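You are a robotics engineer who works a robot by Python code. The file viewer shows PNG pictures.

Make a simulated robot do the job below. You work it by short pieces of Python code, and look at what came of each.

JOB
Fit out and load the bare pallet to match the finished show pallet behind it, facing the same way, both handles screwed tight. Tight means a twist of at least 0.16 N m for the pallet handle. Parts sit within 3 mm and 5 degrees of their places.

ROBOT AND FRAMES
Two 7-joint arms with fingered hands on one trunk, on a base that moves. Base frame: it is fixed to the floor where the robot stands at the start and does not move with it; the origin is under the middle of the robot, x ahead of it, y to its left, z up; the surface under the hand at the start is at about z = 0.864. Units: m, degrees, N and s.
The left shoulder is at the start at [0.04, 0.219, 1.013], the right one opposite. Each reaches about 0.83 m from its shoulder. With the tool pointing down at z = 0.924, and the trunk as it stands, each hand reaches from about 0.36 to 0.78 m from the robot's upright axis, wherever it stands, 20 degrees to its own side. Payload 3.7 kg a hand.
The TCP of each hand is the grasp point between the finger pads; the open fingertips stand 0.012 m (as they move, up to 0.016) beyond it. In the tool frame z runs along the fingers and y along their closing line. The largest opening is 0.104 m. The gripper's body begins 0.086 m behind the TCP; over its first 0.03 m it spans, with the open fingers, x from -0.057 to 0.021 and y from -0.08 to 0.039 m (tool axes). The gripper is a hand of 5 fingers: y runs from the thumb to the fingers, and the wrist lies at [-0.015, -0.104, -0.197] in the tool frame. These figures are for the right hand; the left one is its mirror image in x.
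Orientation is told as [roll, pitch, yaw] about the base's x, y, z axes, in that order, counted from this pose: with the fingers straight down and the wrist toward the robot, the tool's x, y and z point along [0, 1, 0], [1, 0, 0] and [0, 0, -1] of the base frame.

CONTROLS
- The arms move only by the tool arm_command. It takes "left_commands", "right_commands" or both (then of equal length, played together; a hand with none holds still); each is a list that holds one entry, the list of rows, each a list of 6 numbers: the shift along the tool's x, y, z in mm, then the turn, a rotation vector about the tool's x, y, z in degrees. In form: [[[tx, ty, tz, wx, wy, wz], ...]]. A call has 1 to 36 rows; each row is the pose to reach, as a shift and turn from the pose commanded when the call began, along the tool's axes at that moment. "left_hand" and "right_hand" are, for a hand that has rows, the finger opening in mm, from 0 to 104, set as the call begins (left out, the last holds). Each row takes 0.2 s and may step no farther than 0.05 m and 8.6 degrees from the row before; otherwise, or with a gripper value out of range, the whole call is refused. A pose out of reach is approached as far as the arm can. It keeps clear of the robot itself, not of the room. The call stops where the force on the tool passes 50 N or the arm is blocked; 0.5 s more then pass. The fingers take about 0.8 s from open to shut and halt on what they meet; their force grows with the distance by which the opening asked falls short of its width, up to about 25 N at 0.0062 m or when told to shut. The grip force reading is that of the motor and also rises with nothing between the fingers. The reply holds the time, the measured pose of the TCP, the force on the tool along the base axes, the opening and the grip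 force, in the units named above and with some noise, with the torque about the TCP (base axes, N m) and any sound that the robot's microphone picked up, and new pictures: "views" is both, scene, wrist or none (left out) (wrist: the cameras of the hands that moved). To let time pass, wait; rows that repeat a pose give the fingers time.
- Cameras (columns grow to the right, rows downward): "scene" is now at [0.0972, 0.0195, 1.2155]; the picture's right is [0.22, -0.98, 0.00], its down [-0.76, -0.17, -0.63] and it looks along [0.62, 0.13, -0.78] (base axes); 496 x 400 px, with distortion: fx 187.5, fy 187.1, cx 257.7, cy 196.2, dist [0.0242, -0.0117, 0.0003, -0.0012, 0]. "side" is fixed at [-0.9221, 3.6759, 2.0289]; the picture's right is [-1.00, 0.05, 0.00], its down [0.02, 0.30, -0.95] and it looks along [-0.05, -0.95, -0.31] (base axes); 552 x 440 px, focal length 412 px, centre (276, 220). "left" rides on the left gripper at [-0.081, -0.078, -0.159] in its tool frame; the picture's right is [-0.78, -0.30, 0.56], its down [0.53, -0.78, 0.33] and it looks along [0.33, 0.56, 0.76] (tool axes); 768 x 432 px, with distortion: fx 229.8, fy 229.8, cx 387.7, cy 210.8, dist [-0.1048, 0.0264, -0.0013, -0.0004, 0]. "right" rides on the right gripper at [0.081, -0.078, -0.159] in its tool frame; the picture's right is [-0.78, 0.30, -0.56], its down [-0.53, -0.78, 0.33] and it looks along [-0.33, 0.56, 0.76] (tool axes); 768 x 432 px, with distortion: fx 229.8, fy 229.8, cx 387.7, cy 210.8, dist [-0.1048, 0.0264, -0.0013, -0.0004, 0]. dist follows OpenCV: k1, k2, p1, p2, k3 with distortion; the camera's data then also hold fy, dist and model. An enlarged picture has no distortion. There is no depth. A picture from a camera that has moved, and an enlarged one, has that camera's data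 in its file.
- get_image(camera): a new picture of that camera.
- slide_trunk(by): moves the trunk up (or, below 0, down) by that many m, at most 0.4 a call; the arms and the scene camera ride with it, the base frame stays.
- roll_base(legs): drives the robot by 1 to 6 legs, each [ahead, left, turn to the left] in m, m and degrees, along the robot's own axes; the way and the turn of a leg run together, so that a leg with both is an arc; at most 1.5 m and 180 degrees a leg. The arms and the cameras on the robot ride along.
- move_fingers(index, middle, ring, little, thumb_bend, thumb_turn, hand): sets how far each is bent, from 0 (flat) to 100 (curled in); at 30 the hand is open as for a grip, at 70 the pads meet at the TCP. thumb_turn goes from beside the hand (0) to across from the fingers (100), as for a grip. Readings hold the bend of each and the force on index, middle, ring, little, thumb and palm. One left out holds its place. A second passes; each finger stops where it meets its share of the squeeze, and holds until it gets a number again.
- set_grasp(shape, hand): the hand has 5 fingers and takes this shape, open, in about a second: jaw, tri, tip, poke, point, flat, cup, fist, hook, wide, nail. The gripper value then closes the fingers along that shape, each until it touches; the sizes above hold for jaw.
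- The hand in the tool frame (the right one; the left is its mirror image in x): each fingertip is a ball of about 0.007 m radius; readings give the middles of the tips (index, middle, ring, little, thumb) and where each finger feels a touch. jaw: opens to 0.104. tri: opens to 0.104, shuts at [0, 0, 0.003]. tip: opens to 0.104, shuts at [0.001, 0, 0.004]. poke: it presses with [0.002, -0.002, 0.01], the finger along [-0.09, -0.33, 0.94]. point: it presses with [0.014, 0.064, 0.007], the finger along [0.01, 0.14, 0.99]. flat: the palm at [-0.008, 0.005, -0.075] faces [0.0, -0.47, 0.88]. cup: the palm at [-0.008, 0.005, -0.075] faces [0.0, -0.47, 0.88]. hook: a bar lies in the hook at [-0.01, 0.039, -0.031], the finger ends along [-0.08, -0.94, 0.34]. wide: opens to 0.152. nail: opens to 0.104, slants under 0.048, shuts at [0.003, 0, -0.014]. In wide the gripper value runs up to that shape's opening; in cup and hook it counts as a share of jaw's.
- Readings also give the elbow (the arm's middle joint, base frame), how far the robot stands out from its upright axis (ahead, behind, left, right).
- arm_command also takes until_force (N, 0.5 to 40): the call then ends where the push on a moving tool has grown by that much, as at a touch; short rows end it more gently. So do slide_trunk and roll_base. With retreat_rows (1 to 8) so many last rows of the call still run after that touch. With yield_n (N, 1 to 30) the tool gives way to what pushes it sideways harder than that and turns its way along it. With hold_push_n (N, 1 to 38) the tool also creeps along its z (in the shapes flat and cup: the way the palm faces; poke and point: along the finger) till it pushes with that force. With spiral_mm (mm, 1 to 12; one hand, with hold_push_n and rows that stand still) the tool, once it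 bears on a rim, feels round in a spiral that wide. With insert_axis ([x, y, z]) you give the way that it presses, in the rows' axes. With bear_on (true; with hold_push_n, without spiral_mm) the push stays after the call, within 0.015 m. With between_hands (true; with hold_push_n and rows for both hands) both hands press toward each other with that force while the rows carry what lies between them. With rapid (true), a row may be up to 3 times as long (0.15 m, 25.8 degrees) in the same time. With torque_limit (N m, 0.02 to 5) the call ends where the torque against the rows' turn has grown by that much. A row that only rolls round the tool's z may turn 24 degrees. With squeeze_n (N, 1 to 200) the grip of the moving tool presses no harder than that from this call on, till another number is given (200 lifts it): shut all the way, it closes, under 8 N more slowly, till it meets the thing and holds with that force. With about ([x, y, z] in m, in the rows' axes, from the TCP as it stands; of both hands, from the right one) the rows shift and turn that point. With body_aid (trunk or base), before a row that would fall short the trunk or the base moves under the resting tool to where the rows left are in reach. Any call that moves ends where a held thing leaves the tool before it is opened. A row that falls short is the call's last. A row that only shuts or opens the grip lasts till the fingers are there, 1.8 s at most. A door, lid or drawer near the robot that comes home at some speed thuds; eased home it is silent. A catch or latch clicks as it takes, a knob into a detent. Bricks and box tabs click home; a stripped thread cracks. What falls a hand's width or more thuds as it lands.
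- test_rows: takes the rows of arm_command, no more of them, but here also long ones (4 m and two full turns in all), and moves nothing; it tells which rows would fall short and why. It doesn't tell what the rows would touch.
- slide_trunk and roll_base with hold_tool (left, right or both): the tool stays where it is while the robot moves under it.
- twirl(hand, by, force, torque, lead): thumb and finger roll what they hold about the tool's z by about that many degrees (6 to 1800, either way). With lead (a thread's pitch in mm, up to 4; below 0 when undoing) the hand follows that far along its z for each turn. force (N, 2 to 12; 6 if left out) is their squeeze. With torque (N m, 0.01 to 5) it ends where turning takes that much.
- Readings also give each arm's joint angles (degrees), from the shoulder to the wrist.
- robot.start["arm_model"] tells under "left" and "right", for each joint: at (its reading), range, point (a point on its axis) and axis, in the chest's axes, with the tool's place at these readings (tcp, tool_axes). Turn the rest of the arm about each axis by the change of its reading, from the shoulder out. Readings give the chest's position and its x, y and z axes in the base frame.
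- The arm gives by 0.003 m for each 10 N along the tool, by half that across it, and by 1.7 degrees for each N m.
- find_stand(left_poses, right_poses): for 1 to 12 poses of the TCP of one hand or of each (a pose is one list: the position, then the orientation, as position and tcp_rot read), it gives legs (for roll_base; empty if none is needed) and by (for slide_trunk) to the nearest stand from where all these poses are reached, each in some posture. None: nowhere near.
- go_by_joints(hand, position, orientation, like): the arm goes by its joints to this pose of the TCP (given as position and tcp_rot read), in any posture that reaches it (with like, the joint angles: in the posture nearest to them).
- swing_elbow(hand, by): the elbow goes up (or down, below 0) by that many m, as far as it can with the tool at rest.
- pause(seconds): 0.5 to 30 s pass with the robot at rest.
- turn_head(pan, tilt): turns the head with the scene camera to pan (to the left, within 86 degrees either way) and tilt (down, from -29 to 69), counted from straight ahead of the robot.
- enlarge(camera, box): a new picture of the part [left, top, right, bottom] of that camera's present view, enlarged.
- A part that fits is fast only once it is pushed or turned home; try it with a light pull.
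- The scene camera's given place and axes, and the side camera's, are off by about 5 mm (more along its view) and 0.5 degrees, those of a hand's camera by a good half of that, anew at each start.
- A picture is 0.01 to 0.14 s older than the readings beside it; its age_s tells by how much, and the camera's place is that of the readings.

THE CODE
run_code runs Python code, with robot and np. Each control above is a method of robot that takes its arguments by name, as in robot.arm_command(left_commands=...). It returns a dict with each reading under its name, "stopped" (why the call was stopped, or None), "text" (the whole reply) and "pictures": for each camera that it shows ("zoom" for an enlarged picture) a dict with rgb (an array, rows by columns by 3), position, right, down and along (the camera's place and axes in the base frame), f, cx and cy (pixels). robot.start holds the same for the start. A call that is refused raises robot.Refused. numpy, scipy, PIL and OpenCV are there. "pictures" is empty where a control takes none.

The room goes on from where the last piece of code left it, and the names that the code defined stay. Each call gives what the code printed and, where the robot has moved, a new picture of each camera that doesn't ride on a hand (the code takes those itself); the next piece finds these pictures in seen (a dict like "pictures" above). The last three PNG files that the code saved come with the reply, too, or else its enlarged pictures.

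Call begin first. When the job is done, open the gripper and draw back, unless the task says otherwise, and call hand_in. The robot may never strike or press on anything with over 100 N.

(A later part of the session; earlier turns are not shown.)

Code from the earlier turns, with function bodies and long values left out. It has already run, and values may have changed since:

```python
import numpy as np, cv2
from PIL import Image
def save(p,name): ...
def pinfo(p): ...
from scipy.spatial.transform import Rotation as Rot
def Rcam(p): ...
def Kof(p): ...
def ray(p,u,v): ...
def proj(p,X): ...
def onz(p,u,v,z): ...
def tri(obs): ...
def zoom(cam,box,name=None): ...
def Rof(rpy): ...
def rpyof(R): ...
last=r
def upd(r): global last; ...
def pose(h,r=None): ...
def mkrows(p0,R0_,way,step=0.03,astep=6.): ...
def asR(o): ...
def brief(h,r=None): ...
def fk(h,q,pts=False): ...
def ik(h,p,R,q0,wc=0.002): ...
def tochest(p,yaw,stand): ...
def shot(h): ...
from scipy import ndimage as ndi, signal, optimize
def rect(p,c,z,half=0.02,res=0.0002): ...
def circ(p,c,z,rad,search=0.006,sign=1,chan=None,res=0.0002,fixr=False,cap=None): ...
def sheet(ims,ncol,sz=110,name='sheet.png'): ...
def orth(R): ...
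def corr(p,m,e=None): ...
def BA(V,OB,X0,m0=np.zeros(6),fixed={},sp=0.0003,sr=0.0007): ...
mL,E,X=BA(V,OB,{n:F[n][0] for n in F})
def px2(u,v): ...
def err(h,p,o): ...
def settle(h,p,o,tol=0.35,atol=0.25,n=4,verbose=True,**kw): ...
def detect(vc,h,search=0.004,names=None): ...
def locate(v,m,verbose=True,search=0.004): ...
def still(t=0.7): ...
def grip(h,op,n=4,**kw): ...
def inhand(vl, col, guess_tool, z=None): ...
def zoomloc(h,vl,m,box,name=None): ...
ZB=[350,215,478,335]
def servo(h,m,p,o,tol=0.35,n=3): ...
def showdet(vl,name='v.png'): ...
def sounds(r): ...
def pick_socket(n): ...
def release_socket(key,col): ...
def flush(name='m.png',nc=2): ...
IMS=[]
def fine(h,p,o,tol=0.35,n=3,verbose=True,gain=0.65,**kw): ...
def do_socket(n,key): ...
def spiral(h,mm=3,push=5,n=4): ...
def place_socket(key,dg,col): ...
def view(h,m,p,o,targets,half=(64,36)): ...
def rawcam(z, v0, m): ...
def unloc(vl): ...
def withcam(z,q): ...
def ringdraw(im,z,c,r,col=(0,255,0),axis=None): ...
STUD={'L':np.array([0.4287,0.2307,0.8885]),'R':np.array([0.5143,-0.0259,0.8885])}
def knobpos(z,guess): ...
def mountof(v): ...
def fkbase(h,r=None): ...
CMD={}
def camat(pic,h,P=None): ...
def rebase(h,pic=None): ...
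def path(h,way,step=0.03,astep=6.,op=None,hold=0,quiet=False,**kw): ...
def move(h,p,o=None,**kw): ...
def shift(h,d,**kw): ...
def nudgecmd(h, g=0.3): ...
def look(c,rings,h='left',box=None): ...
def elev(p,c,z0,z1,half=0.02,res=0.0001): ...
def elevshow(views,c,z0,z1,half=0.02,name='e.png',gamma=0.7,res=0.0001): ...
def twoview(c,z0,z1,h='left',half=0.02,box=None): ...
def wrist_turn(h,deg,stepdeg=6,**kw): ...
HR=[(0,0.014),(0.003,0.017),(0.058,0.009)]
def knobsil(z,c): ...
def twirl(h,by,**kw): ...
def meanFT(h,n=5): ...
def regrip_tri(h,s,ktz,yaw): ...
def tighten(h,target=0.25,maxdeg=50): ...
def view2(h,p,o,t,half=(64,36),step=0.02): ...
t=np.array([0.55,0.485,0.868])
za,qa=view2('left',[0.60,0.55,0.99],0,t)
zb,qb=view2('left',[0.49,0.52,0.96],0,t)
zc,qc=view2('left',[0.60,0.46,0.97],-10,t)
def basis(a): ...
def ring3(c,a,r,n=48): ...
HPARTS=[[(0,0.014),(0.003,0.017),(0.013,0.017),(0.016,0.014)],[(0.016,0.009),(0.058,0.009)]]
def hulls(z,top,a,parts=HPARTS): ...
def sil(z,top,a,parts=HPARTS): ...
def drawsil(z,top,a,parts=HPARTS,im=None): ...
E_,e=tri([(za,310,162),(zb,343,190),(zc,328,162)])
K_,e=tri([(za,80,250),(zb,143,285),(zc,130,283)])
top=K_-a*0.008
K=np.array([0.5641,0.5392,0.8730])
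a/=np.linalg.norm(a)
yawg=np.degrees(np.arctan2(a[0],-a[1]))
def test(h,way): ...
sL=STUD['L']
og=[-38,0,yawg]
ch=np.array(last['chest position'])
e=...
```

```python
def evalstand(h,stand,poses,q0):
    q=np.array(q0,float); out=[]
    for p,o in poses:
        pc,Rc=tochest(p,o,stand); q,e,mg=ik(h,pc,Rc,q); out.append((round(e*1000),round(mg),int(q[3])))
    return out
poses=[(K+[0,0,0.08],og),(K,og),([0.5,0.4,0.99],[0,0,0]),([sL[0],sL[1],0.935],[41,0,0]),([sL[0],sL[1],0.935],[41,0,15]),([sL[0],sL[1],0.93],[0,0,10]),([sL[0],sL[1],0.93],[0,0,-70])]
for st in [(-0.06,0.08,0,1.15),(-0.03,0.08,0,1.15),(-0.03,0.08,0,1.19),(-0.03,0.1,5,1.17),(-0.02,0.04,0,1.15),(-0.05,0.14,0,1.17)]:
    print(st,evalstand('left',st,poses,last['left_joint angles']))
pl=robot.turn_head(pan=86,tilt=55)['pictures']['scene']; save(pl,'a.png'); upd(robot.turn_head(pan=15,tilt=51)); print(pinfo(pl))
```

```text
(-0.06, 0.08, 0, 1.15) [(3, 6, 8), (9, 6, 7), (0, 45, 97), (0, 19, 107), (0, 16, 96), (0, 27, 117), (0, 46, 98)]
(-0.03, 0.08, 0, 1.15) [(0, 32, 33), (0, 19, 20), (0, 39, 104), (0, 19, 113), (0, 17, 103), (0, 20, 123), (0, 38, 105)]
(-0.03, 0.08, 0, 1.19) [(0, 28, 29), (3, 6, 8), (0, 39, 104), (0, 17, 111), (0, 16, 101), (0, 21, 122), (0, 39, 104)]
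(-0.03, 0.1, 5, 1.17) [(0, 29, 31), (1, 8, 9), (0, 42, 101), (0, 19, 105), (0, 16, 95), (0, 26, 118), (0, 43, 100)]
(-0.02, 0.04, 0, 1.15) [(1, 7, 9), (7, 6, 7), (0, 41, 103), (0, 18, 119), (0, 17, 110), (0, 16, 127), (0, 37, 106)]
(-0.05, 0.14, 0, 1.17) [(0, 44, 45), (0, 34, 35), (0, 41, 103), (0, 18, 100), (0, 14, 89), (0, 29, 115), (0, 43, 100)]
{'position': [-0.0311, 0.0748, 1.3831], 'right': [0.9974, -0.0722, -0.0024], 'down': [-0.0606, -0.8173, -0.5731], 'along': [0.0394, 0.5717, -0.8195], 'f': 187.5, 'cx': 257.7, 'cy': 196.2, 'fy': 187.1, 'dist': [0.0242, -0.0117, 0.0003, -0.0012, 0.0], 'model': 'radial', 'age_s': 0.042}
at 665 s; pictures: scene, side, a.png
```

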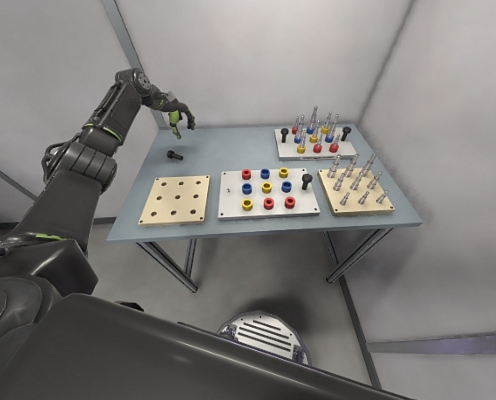

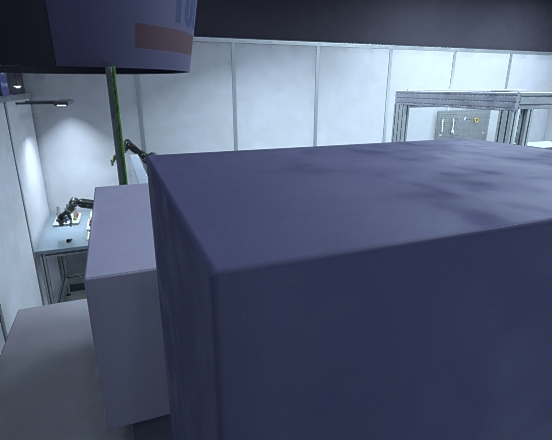

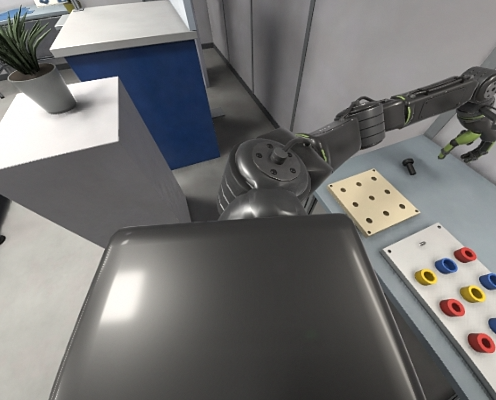

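```python
move('left',[0.52,0.40,1.03],0,step=0.02,hold=2,quiet=True)
r=upd(robot.roll_base(legs=[[0.02,0.14,0]])); print(r['stopped'],r['robot x, y, heading']); sounds(r)
r=upd(robot.slide_trunk(by=-0.02)); still(0.8); rebase('left'); print(r['chest position'],CMD['left'][0])
for yw in (10,0):
    of=[41,0,yw]
    print(yw,test('left',[(K+[0,0,0.1],og),(K,og),(K+[0,0,0.1],og),([0.50,0.40,1.0],[0,0,yw]),([sL[0],sL[1],0.99],of),([sL[0],sL[1],0.93],of)]))
```

```text
None [-0.0398, 0.1377, 0.1]
[-0.039, 0.1417, 1.1657] [0.5411 0.5436 1.0096]
10 every row is in reach
0 every row is in reach
at 670 s; pictures: scene, side
```

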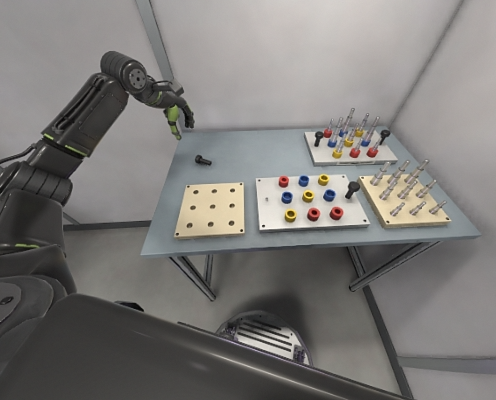

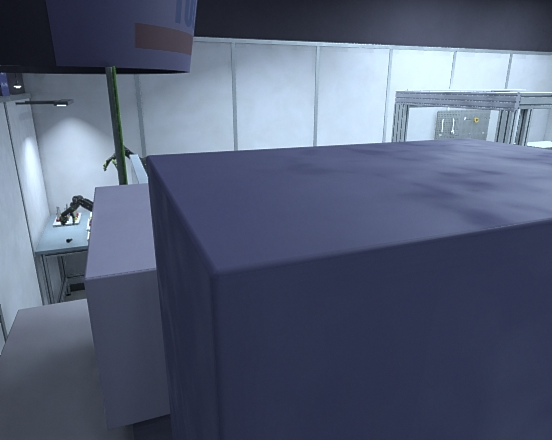

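```python
upd(robot.set_grasp(shape='tip',hand='left')); grip('left',52,n=3)
Rg=asR(og); G=K-0.0035*Rg[:,2]
move('left',G+[0,0,0.11],og,step=0.015,astep=3,hold=2); still(0.6); rebase('left')
move('left',G+[0,0,0.04],og,step=0.006,hold=2,until_force=3); still(0.7); rebase('left')
print(last['left_joint angles'],CMD['left'][0]-G)
top=K-a*0.008
z=camat(zoom('left',ZB),'left')
S=robot.get_image(camera='scene')['pictures']['scene']; u=proj(S,K+[0,0,0.02])[0]; zs1=zoom('scene',[u[0]-45,u[1]-40,u[0]+45,u[1]+32],'s')
Image.fromarray(drawsil(z,top,a)).save('z.png')
```

```text
left t 672.8 p [0.5408, 0.5441, 1.0094] [-0.2, -0.2, 0.2] F [-0.6, 0.7, -0.3] T [-0.02, -0.01, 0.0] op 0.0515 g 0.1 stop: None
   fing [0.1, 0.0, 0.0, 0.0, 0.0, 0.0] [[-0.001, 0.0332, 0.0046], [0.0094, -0.0042, -0.0473], [0.0001, -0.0346, 0.0034]]
left t 675.9 p [0.5649, 0.54, 0.9856] [-38.0, -0.2, -2.2] F [0.4, -0.2, -0.4] T [0.0, -0.03, 0.04] op 0.0515 g 0.0 stop: None
left t 679.8 p [0.5644, 0.5407, 0.916] [-37.8, -0.2, -2.3] F [-0.3, 0.4, 0.2] T [0.01, -0.01, 0.01] op 0.0515 g 0.1 stop: None
[51.2, 46.8, -23.8, 49.8, 91.4, -69.8, -9.8] [-0.0005 -0.0009  0.0399]
at 681 s; pictures: scene, side, s.png, z.png
```

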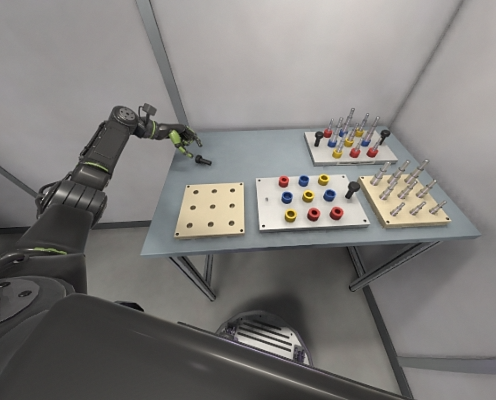

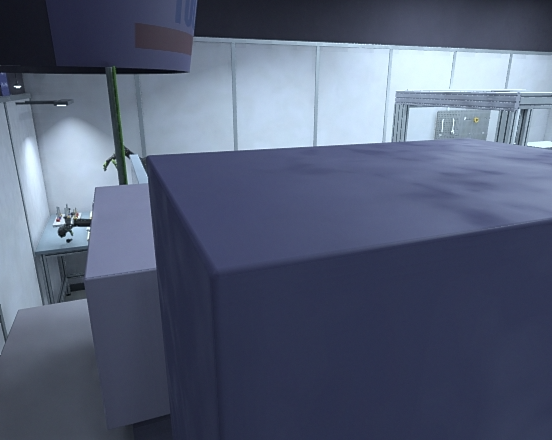

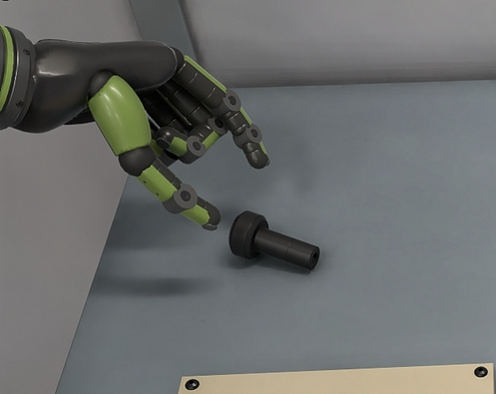

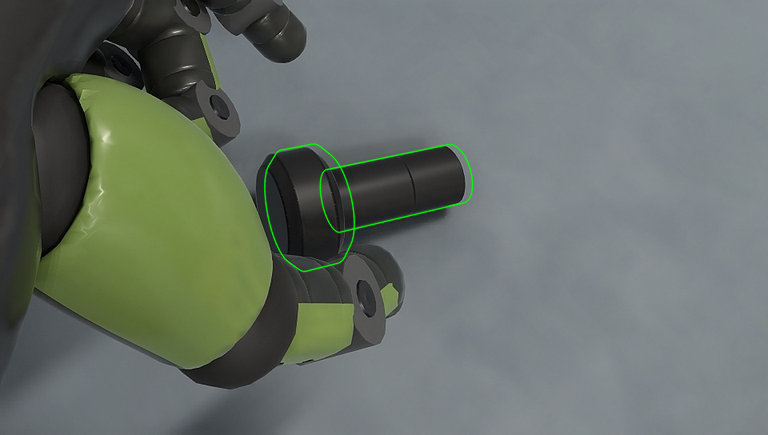

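```python
def edgefit(zs,top,a,parts=HPARTS,free='xy',sign=1,sig=2.0,x0=None):
    # maximise the dark-to-bright step across the model outline
    Gs=[ndi.gaussian_filter(z['rgb'].astype(float).mean(2),sig) for z in zs]
    a0,u,w=basis(np.array(a,float))
    def unpack(x):
        if free=='xy': return top+np.r_[x[:2],0]*1e-3,a0
        aa=a0+np.radians(x[3])*u+np.radians(x[4])*w; return top+x[:3]*1e-3,aa/np.linalg.norm(aa)
    def score(x):
        t,aa=unpack(x); tot=0
        for z,g in zip(zs,Gs):
            hs=hulls(z,t,aa,parts)
            for i,hl in enumerate(hs):
                cen=hl.mean(0); Q=np.vstack([hl,hl[:1]]); sl=np.r_[0,np.cumsum(np.linalg.norm(np.diff(Q,axis=0),axis=1))]
                ss=np.linspace(0,sl[-1],160,endpoint=False); P=np.c_[np.interp(ss,sl,Q[:,0]),np.interp(ss,sl,Q[:,1])]
                T=np.roll(P,-1,0)-np.roll(P,1,0); N=np.c_[T[:,1],-T[:,0]]; N/=np.linalg.norm(N,axis=1)[:,None]; N*=np.sign(((P-cen)*N).sum(1))[:,None]
                d=ndi.map_coordinates(g,(P+1.5*N).T[::-1],order=1,mode='nearest')-ndi.map_coordinates(g,(P-1.5*N).T[::-1],order=1,mode='nearest')
                d=np.abs(d) if sign==0 else sign*d
                tot+=np.sum(np.tanh(d/20))
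        return -tot
    n=2 if free=='xy' else 5
    if free=='xy' and x0 is None: x0=min(((score(np.array([i,j],float)),i,j) for i in range(-4,5) for j in range(-4,5)))[1:]
    x0=np.zeros(n) if x0 is None else np.array(x0,float)
    o=optimize.minimize(score,x0,method='Nelder-Mead',options=dict(initial_simplex=x0+np.vstack([np.zeros(n),0.8*np.eye(n)]),xatol=0.02,fatol=0.05))
    return (*unpack(o.x),o.x)
top1,_,x=edgefit([z],top,a); print(x)
G1=G+(top1-top)
move('left',G1+[0,0,0.018],og,step=0.004,hold=2,until_force=3); still(0.6)
z=camat(zoom('left',ZB),'left'); top2,_,x=edgefit([z],top1,a); print(x); IMS.append(drawsil(z,top2,a))
G1=G+(top2-top)
move('left',G1,og,step=0.002,hold=2,until_force=2.5); still(0.6)
z=camat(zoom('left',ZB),'left'); top3,_,x=edgefit([z],top2,a); print(x); IMS.append(drawsil(z,top3,a)); flush()
S=robot.get_image(camera='scene')['pictures']['scene']; u=proj(S,K+[0,0,0.01])[0]; zs1=zoom('scene',[u[0]-45,u[1]-40,u[0]+45,u[1]+32],'s')
```

```text
[0.3173 2.9005]
left t 682.3 p [0.5646, 0.5451, 0.8945] [-38.0, 0.5, -2.3] F [0.5, 0.2, 0.6] T [0.02, 0.01, 0.0] op 0.0515 g 0.1 stop: None
[-0.1547  0.4293]
left t 685.5 p [0.5644, 0.5468, 0.8761] [-38.0, 0.5, -2.3] F [-0.2, -0.3, 0.2] T [0.0, 0.0, 0.05] op 0.0515 g 0.0 stop: None
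[ 0.0903 -0.1562]
at 686 s; pictures: scene, side, m.png, s.png
```

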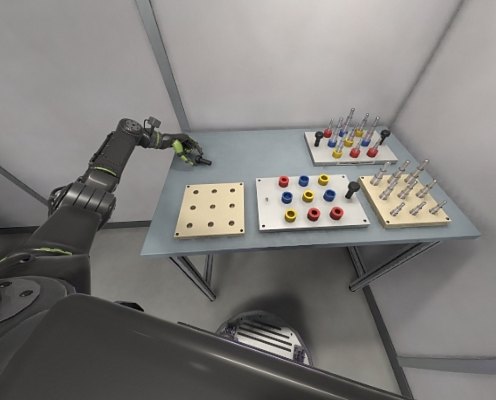

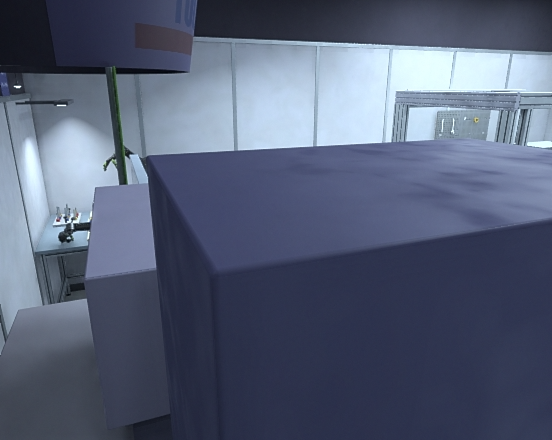

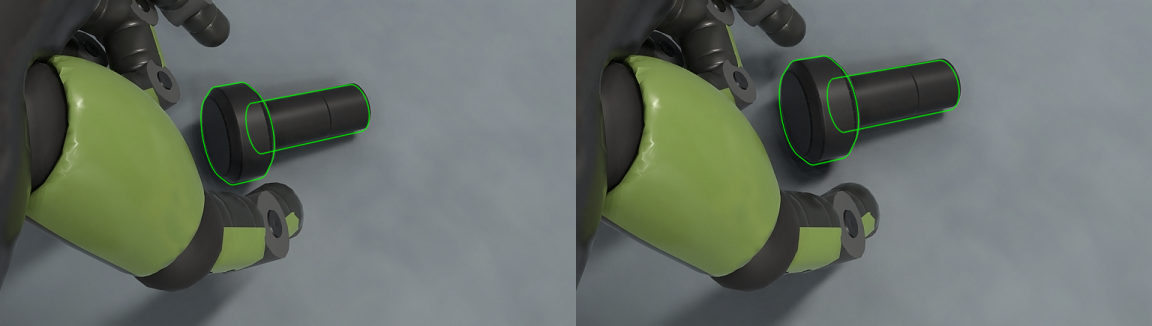

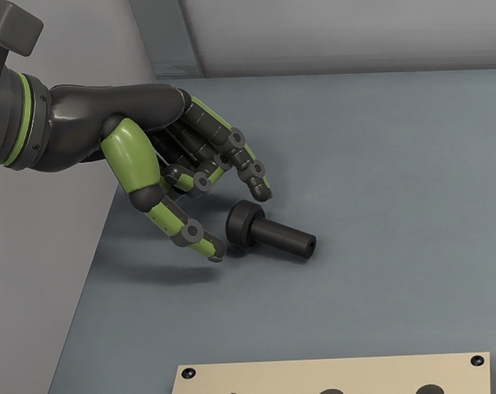

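```python
grip('left',0,squeeze_n=4,n=6); z=camat(zoom('left',ZB),'left'); IMS.append(drawsil(z,top3,a))
grip('left',0,squeeze_n=12); print(last.get('left_touch')); z=camat(zoom('left',ZB),'left'); IMS.append(drawsil(z,top3,a))
pG,RG=CMD['left']; top_t=RG.T@(top3-pG); a_t=RG.T@a
if last['left_opening']>0.025:
    shift('left',[0,0,0.02],step=0.003,hold=2); still(0.5); print(last['left_finger forces'])
    p,R=CMD['left']; z=camat(zoom('left',ZB),'left'); IMS.append(drawsil(z,p+R@top_t,R@a_t))
flush()
```

```text
left t 688.6 p [0.5642, 0.5469, 0.8762] [-38.0, 0.6, -2.3] F [-0.2, 0.7, 0.9] T [0.02, 0.02, 0.0] op 0.0264 g 3.9 stop: None
   fing [3.9, 0.0, 0.0, 0.0, 3.9, 0.1] [[0.0007, 0.0198, 0.0041], [0.0092, -0.0042, -0.0549], [-0.0008, -0.0234, 0.003]]
left t 689.6 p [0.5644, 0.5468, 0.8765] [-38.0, 0.5, -2.3] F [0.4, -1.5, 1.3] T [-0.03, -0.02, 0.01] op 0.0254 g 11.9 stop: None
   fing [10.7, 0.1, 0.1, 0.0, 10.4, 0.0] [[0.0007, 0.019, 0.0039], [0.0099, -0.0028, -0.058], [0.0, -0.0213, 0.0033]]
[[0.0008, 0.0152, 0.0048], None, None, None, [0.0011, -0.0168, 0.004]]
left t 691.5 p [0.5642, 0.5457, 0.8946] [-38.0, 0.6, -2.3] F [0.2, 0.2, 0.0] T [0.02, 0.04, 0.01] op 0.0253 g 12.0 stop: None
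[9.9, 0.0, 0.0, 0.1, 10.2, 0.0]
at 692 s; pictures: scene, side, m.png
```

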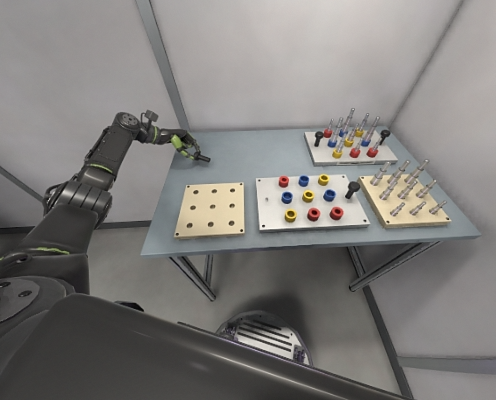

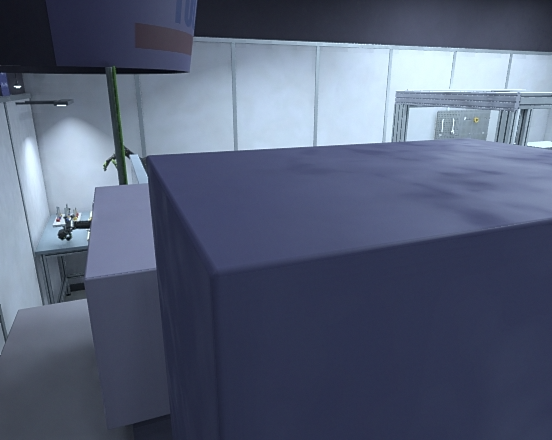

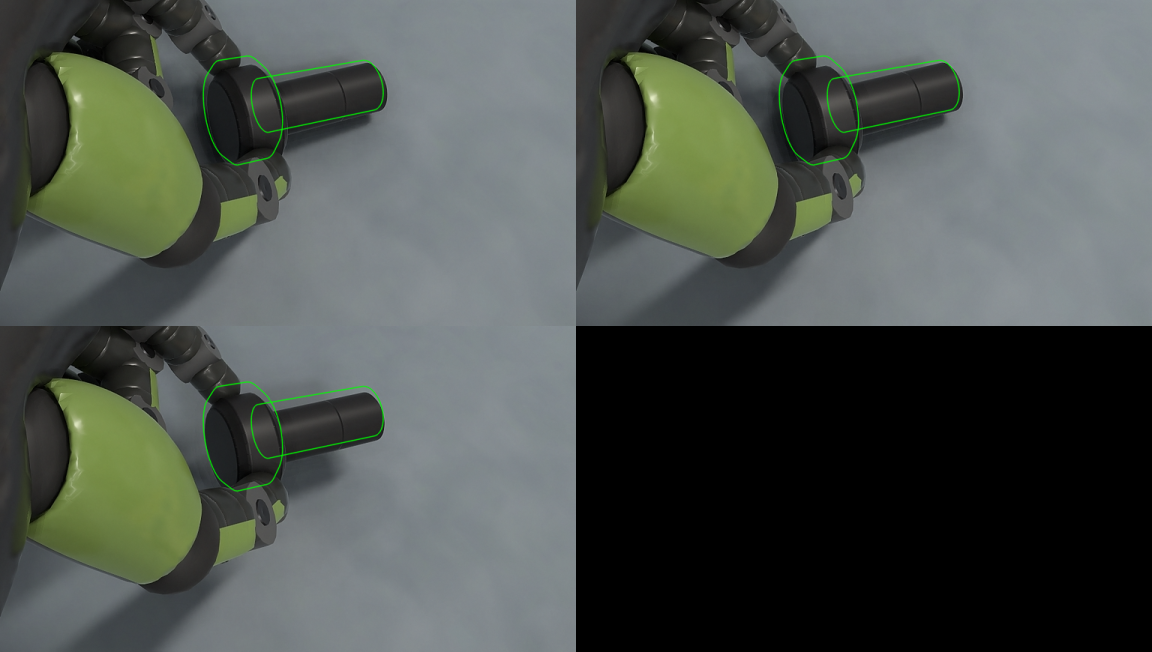

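```python
shift('left',[0,0,0.05],step=0.008,quiet=True)
of=[41,0,8]
move('left',[0.56,0.42,0.955],[20,0,0],step=0.012,astep=3,hold=1,quiet=True)
print(last['left_finger forces'])
path('left',[([0.53,0.36,0.975],of),([sL[0],sL[1],0.985],of)],step=0.012,astep=3,hold=2); still(0.7); rebase('left')
print(last['left_joint angles'],last['left_finger forces'])
p,R=CMD['left']; tp_=p+R@top_t
move('left',[sL[0]+p[0]-tp_[0],sL[1]+p[1]-tp_[1],0.96],of,step=0.005,hold=2,until_force=3); still(0.6)
z,zs1=twoview(sL,0.86,0.975,half=0.025,box=[360,205,510,335])
p,R=CMD['left']; print(p+R@top_t,R@a_t); Image.fromarray(drawsil(z,p+R@top_t,R@a_t)).save('z.png'); save(zs1,'s.png')
```

```text
[10.0, 0.1, 0.0, 0.0, 10.0, 0.0]
left t 704.0 p [0.4285, 0.23, 0.9877] [40.9, 0.3, 8.2] F [0.6, 0.6, -0.4] T [0.04, -0.01, -0.03] op 0.0253 g 12.1 stop: None
[98.4, 8.2, -102.9, 98.3, 60.1, -116.1, 77.6] [9.9, 0.0, 0.1, 0.1, 10.0, 0.0]
left t 706.5 p [0.43, 0.2298, 0.9595] [41.1, 0.0, 8.1] F [-0.6, -0.6, 0.3] T [-0.02, 0.01, 0.0] op 0.0253 g 11.8 stop: None
right dir [ 0.9597 -0.281 ]
right dir [ 0.1887 -0.982 ]
[0.4287 0.2307 0.9652] [ 0.0001 -0.0008 -1.    ]
at 707 s; pictures: scene, side, e.png, z.png, s.png
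```

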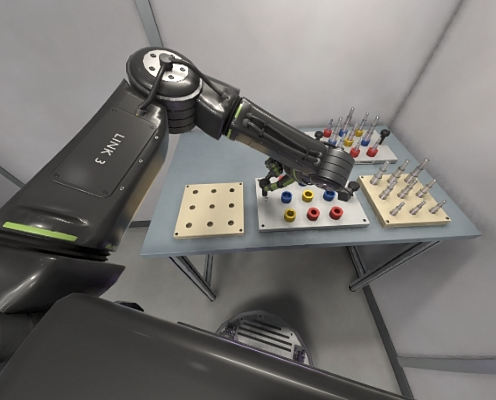

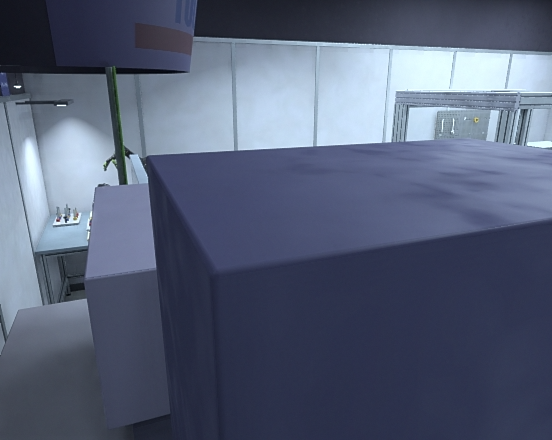

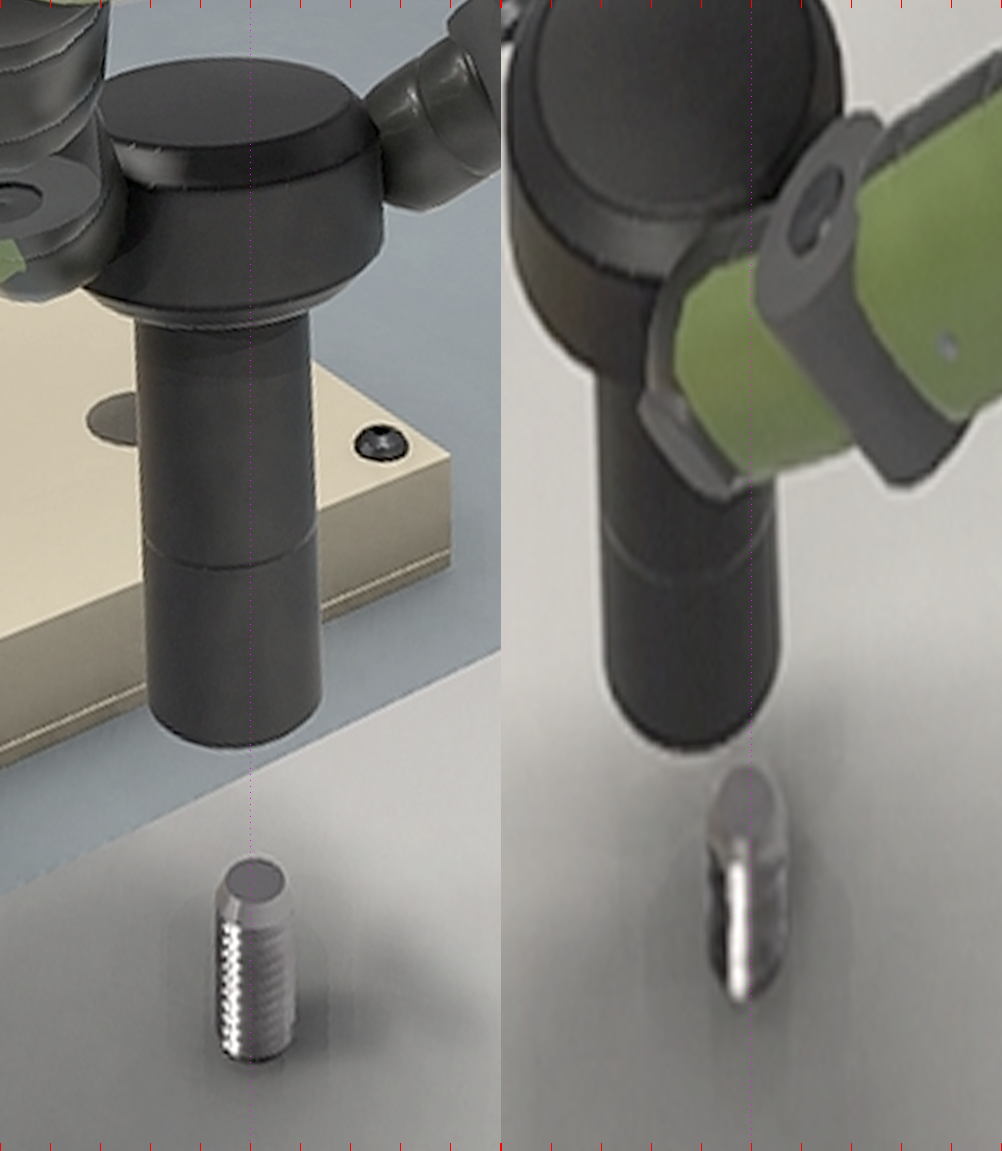

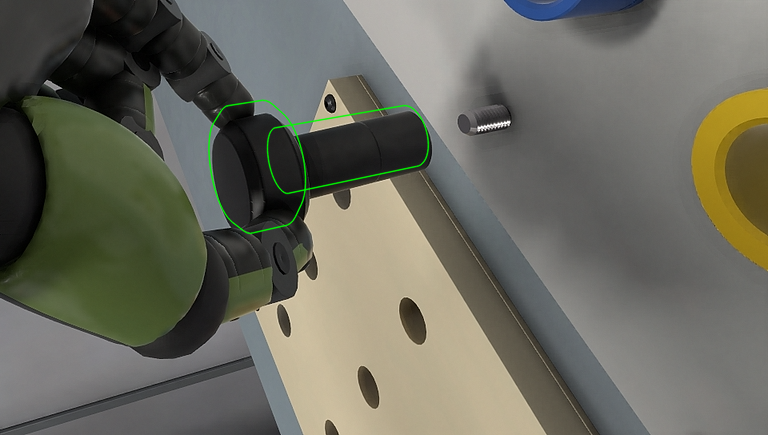

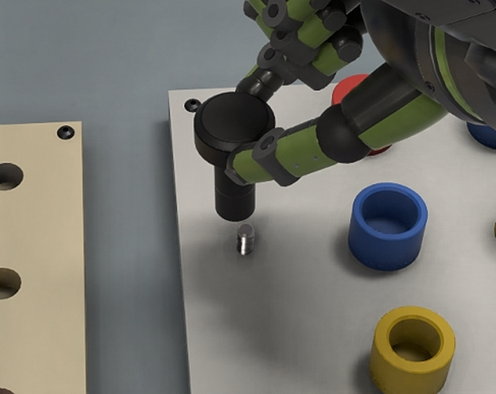

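```python
def solve2(r1,r2,m1,m2): return np.linalg.solve(np.array([r1[:2],r2[:2]]),np.array([m1,m2]))
def reorient(h,pivot,rv_deg,yaw_deg,dshift,**kw):
    p,R=CMD[h]; Q=Rot.from_euler('z',yaw_deg,degrees=True).as_matrix()@Rot.from_rotvec(rv_deg,degrees=True).as_matrix()
    return move(h,pivot+Q@(p-pivot)+np.array(dshift),Q@R,**kw)
bot=np.array([sL[0]-0.0005,sL[1]+0.0055,0.906])
reorient('left',bot,[1.37,1.61,0],-8,[0.0005,-0.0055,-0.008],step=0.002,astep=1.5,hold=2,until_force=3); still(0.7); print(last['left_joint angles'])
BX=[360,205,510,335]
z,zs1=twoview(sL,0.865,0.955,half=0.02,box=BX)
```

```text
left t 708.9 p [0.4302, 0.2221, 0.9516] [42.6, 1.3, -0.1] F [-0.1, 0.0, -0.8] T [-0.02, -0.02, 0.01] op 0.0253 g 12.0 stop: None
[104.3, 4.4, -115.2, 100.6, 63.9, -103.0, 79.6]
right dir [ 0.924  -0.3824]
right dir [ 0.1887 -0.982 ]
at 710 s; pictures: scene, side, e.png
```

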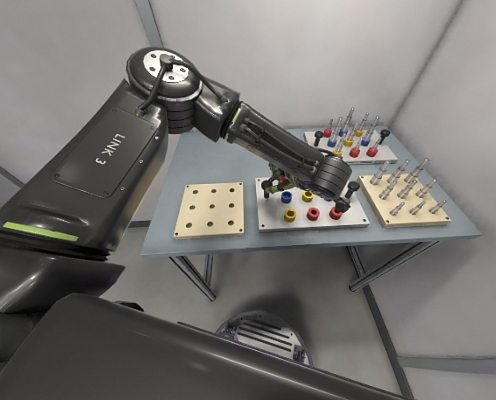

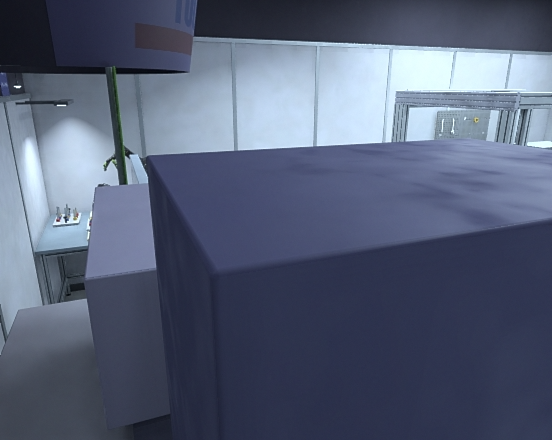

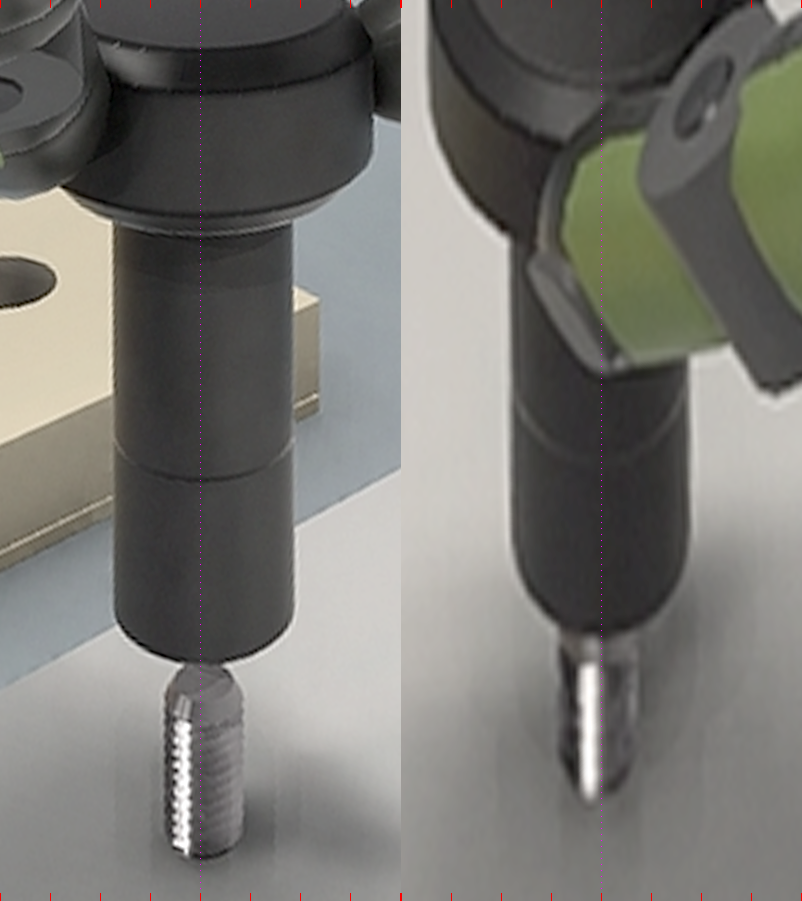

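```python
z0=CMD['left'][0][2]
r=shift('left',[0,0,-0.019],step=0.001,until_force=3); still(0.6); print('travel',(z0-CMD['left'][0][2])*1000,last['left_mean force'])
z,zs1=twoview(sL,0.865,0.955,half=0.02,box=BX)
```

```text
left t 714.3 p [0.4303, 0.2221, 0.9342] [42.4, 1.3, -0.1] F [-1.0, -0.1, 0.5] T [0.02, 0.01, -0.02] op 0.0253 g 11.4 stop: stopped in row 19 (left hand): the force on the tool changed by as much as was asked; the commanded pose now lies on the row's line, as far along as the tool got
travel 17.475236248346793 [-0.79, -0.24, 0.44]
right dir [ 0.9253 -0.3792]
right dir [ 0.1893 -0.9819]
at 715 s; pictures: scene, side, e.png
```

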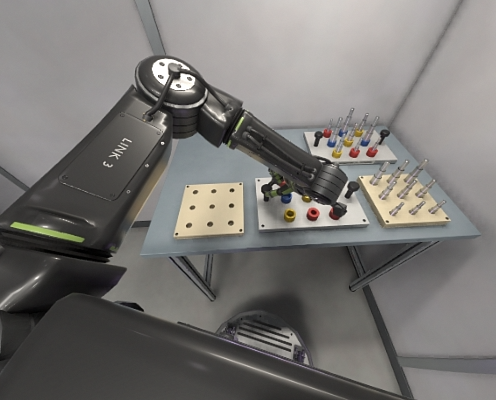

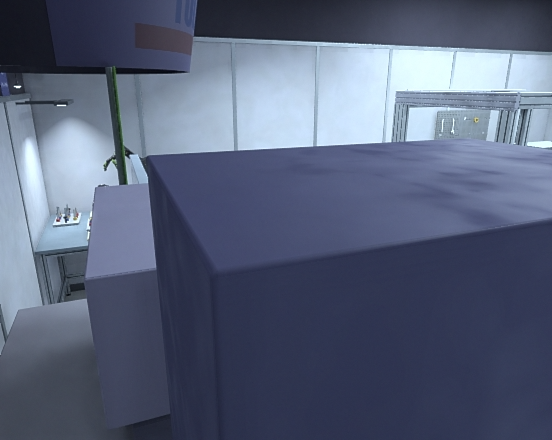

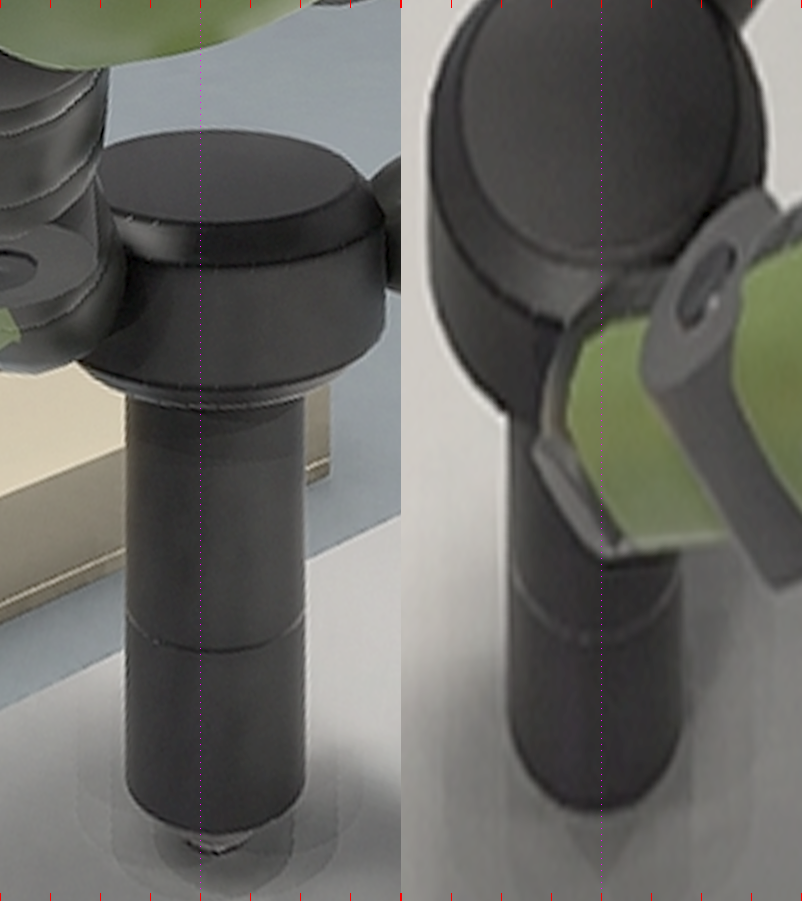

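```python
grip('left',54,n=5,squeeze_n=10); p,R=CMD['left']
move('left',p-0.035*R[:,2]+[0,0,0.01],None,step=0.004,quiet=True)
move('left',[sL[0],sL[1]-0.01,0.995],[20,0,-5],step=0.01,astep=3,quiet=True)
move('left',[sL[0],sL[1],0.99],-10,step=0.01,astep=3,hold=2); still(0.7); rebase('left'); print(last['left_joint angles'])
upd(robot.set_grasp(shape='tri',hand='left')); grip('left',54,n=3)
kt=np.array([sL[0],sL[1],0.9385])
move('left',[sL[0],sL[1],0.955],-10,step=0.004,hold=2,until_force=3); still(0.6)
z=look(kt,HR); t_,_,x=edgefit([z],kt,np.array([0,0,-1.])); print(x,t_); IMS.append(drawsil(z,t_,np.array([0,0,-1.]))); flush()
v=shot('left'); vl=locate(v,mL); print(vl['tcpm'][0],CMD['left'][0])
```

```text
left t 716.9 p [0.4304, 0.2218, 0.933] [42.4, 1.4, -0.1] F [0.2, 0.6, -1.5] T [0.01, 0.0, -0.01] op 0.0545 g 0.1 stop: None
   fing [0.0, 0.1, 0.0, 0.0, 0.1, 0.1] [[0.0002, 0.0343, 0.0037], [0.0085, -0.0041, -0.0471], [0.0003, -0.0347, 0.003]]
left t 723.5 p [0.4279, 0.2325, 0.9906] [0.2, 0.2, -10.0] F [-0.7, -0.1, 0.4] T [0.0, -0.01, -0.02] op 0.0545 g 0.1 stop: None
[103.6, 39.3, -101.3, 119.8, 61.6, -71.7, 77.2]
left t 726.8 p [0.4279, 0.2326, 0.9907] [0.2, 0.2, -10.0] F [0.1, -1.1, 0.8] T [-0.03, 0.0, 0.01] op 0.0533 g 0.0 stop: None
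   fing [0.0, 0.0, 0.0, 0.1, 0.0, 0.0] [[-0.0091, 0.0341, 0.0044], [0.0097, 0.0345, 0.0039], [0.0005, -0.0338, 0.003]]
left t 729.3 p [0.4287, 0.2299, 0.9552] [-0.2, 0.1, -10.0] F [-0.3, 0.2, 0.7] T [0.02, -0.02, -0.01] op 0.0536 g 0.1 stop: None
[0.8947 1.0435] [0.4296 0.2317 0.9385]
loc n 13 med 0.34 out ['s-1-1', 's1-1'] tcp off mm [-0.21  0.27 -0.55] rot [0.12 0.31 0.07]
[0.4283 0.2305 0.9545] [0.4287 0.2307 0.955 ]
at 730 s; pictures: scene, side, m.png
```

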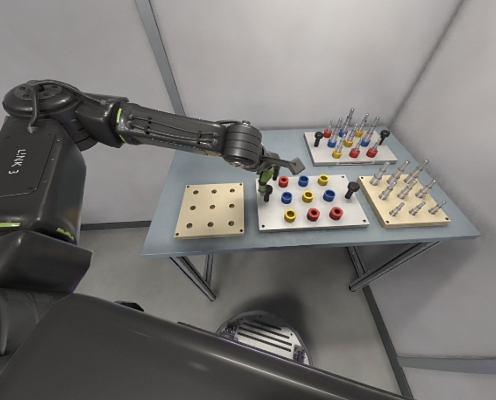

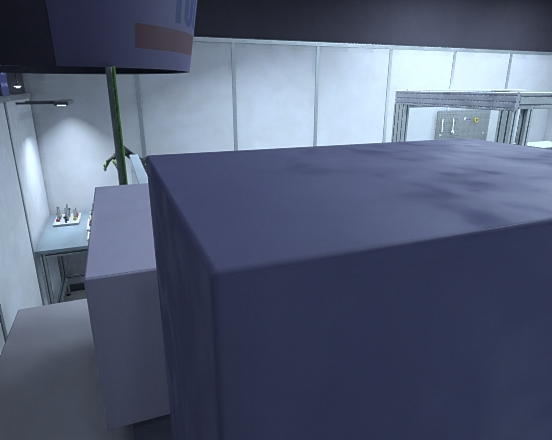

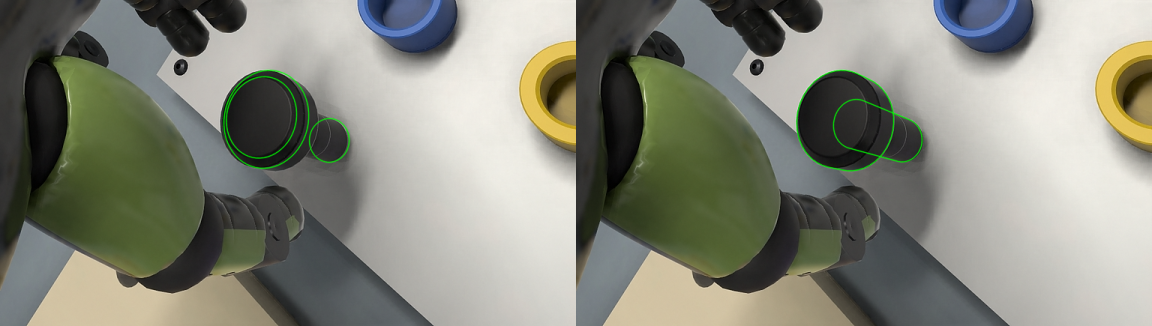

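```python
move('left',[t_[0]-0.0003,t_[1]-0.0003,0.9338],-10,step=0.003,hold=2,until_force=3)
grip('left',0,squeeze_n=5,n=6); grip('left',0,squeeze_n=12); print(last['left_touch'])
r=upd(robot.arm_command(left_commands=[[[0,0,0,0,0,0]]*6],hold_push_n=3)); brief('left')
r=wrist_turn('left',60,4,hold_push_n=3,torque_limit=0.15)
grip('left',52); rebase('left')
move('left',[sL[0],sL[1],0.97],None,step=0.004,quiet=True)
move('left',[sL[0],sL[1],0.975],-15,astep=4,hold=2,quiet=True)
upd(robot.set_grasp(shape='tip',hand='left')); grip('left',52,n=3); still(0.5); rebase('left')
move('left',[sL[0],sL[1],0.95],-15,step=0.004,hold=2,until_force=3); still(0.6)
DOWN=np.array([0,0,-1.])
z=camat(zoom('left',ZB),'left'); t_,_,x=edgefit([z],kt,DOWN); print(x,t_); IMS.append(drawsil(z,t_,DOWN))
move('left',[t_[0],t_[1],0.9335],-15,step=0.003,hold=2,until_force=3); still(0.6)
z=camat(zoom('left',ZB),'left'); t_,_,x=edgefit([z],t_,DOWN); print(x,t_); IMS.append(drawsil(z,t_,DOWN)); flush()
z,zs1=twoview(sL,0.865,0.955)
```

```text
left t 732.1 p [0.4306, 0.2307, 0.9324] [-0.2, 0.1, -10.0] F [0.0, 0.2, -0.9] T [0.03, -0.02, -0.02] op 0.0536 g 0.1 stop: None
left t 734.5 p [0.4304, 0.2309, 0.9322] [-0.2, 0.0, -10.0] F [1.0, 0.0, 0.7] T [-0.02, -0.01, -0.01] op 0.0281 g 4.7 stop: None
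   fing [2.8, 2.3, 0.0, 0.0, 4.2, 0.0] [[-0.0086, 0.0188, 0.0041], [0.009, 0.0199, 0.0043], [0.0005, -0.0227, 0.0024]]
left t 735.4 p [0.4303, 0.2308, 0.9321] [-0.2, 0.1, -10.0] F [1.0, -0.5, -0.1] T [-0.02, -0.01, 0.02] op 0.0272 g 11.6 stop: None
   fing [6.2, 5.4, 0.0, 0.0, 10.2, 0.1] [[-0.0086, 0.0188, 0.0041], [0.0087, 0.0199, 0.0032], [0.0005, -0.0227, 0.0024]]
[[-0.0056, 0.0142, 0.0043], [0.0073, 0.0157, 0.0024], None, None, [0.0012, -0.0177, 0.0029]]
left t 736.8 p [0.4292, 0.2308, 0.9317] [-0.2, 0.0, -10.0] F [1.1, -0.4, 3.0] T [0.0, 0.03, -0.02] op 0.0273 g 11.5 stop: None
left t 740.3 p [0.4305, 0.2316, 0.9322] [-0.1, -0.2, -69.9] F [-1.2, -2.2, 3.4] T [0.03, 0.01, 0.05] op 0.0276 g 12.5 stop: None
left t 742.1 p [0.4295, 0.2322, 0.9303] [0.0, -0.2, -70.0] F [-1.0, -1.0, -0.2] T [0.02, -0.03, 0.01] op 0.0524 g 0.2 stop: None
   fing [0.0, 0.1, 0.0, 0.0, 0.1, 0.0] [[-0.0086, 0.0329, 0.0037], [0.0092, 0.0332, 0.0038], [0.0002, -0.034, 0.0029]]
left t 750.4 p [0.4294, 0.2308, 0.9768] [-0.1, 0.1, -14.9] F [-0.4, -0.6, 0.5] T [-0.01, 0.01, 0.03] op 0.052 g 0.1 stop: None
   fing [0.1, 0.1, 0.0, 0.1, 0.0, 0.0] [[0.0006, 0.0331, 0.0046], [0.0086, -0.0038, -0.0475], [-0.0005, -0.0337, 0.0033]]
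left t 753.0 p [0.4284, 0.2296, 0.9497] [0.2, -0.3, -14.8] F [0.8, 0.1, 0.1] T [-0.01, -0.02, -0.01] op 0.0522 g 0.1 stop: None
[0.3008 1.4917] [0.429  0.2322 0.9385]
left t 755.4 p [0.429, 0.2322, 0.9329] [0.2, -0.3, -14.8] F [-0.5, 0.1, 0.2] T [-0.04, -0.01, 0.01] op 0.0522 g 0.0 stop: None
[-0.1416 -0.6931] [0.4289 0.2315 0.9385]
right dir [ 0.5075 -0.8616]
right dir [ 0.1852 -0.9827]
at 756 s; pictures: scene, side, m.png, e.png
```

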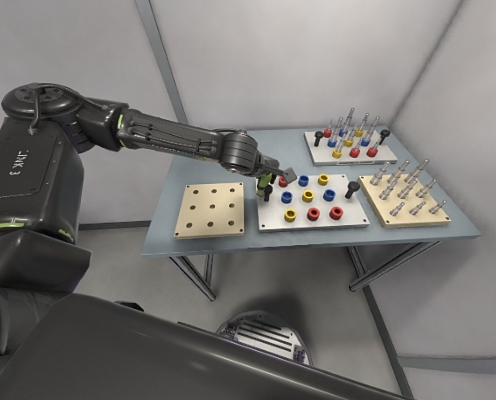

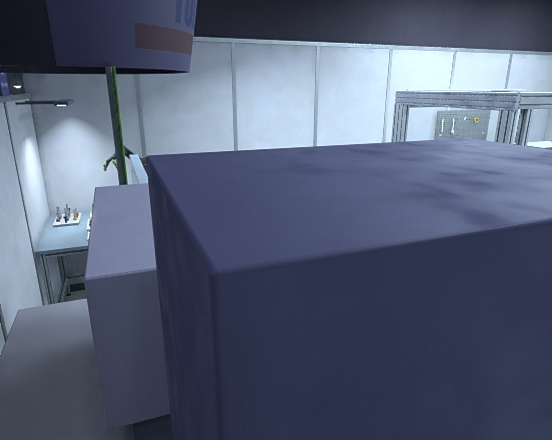

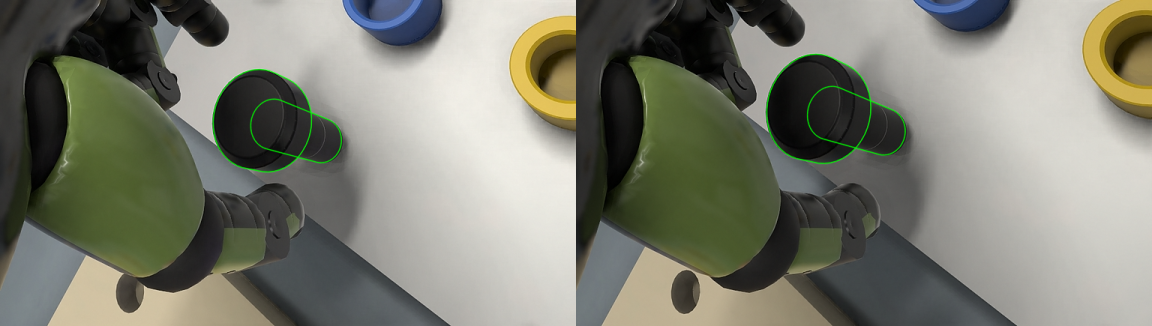

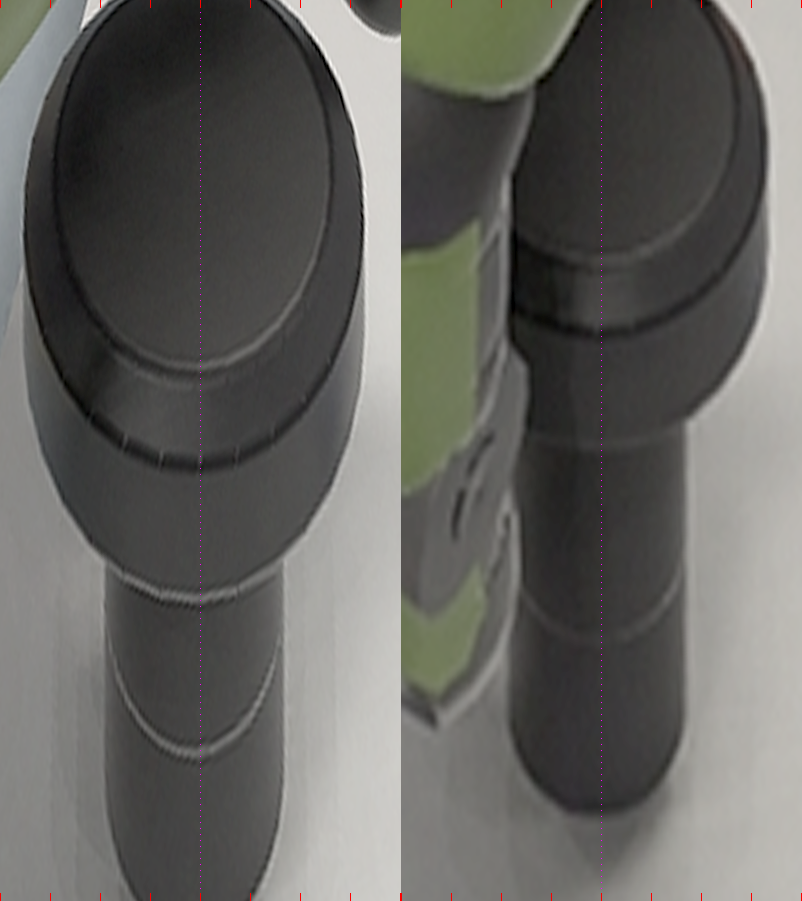

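```python
r=twirl('left',720,force=6,torque=0.12,lead=1.5)
if not r['stopped']: r=twirl('left',720,force=6,torque=0.12,lead=1.5)
z,zs1=twoview(sL,0.865,0.955)
```

```text
left t 800.6 p [0.4293, 0.2313, 0.9301] [0.2, -0.3, -14.8] F [0.3, -0.1, -0.9] T [0.02, -0.04, 0.0] op 0.0355 g 0.0 stop: None
    ['fingers rolled: 720.0', 'strokes: 21']
left t 842.2 p [0.43, 0.2326, 0.9314] [0.3, 0.6, -45.1] F [-0.2, 0.1, 0.7] T [-0.02, 0.01, 0.02] op 0.0384 g 0.1 stop: the twist at the wrist rose to the torque asked for
    ['fingers rolled: 440.0', 'strokes: 14', 'stopped: the twist at the wrist rose to the torque asked for']
right dir [ 0.0113 -0.9999]
right dir [ 0.1847 -0.9828]
at 842 s; pictures: scene, side, e.png
```

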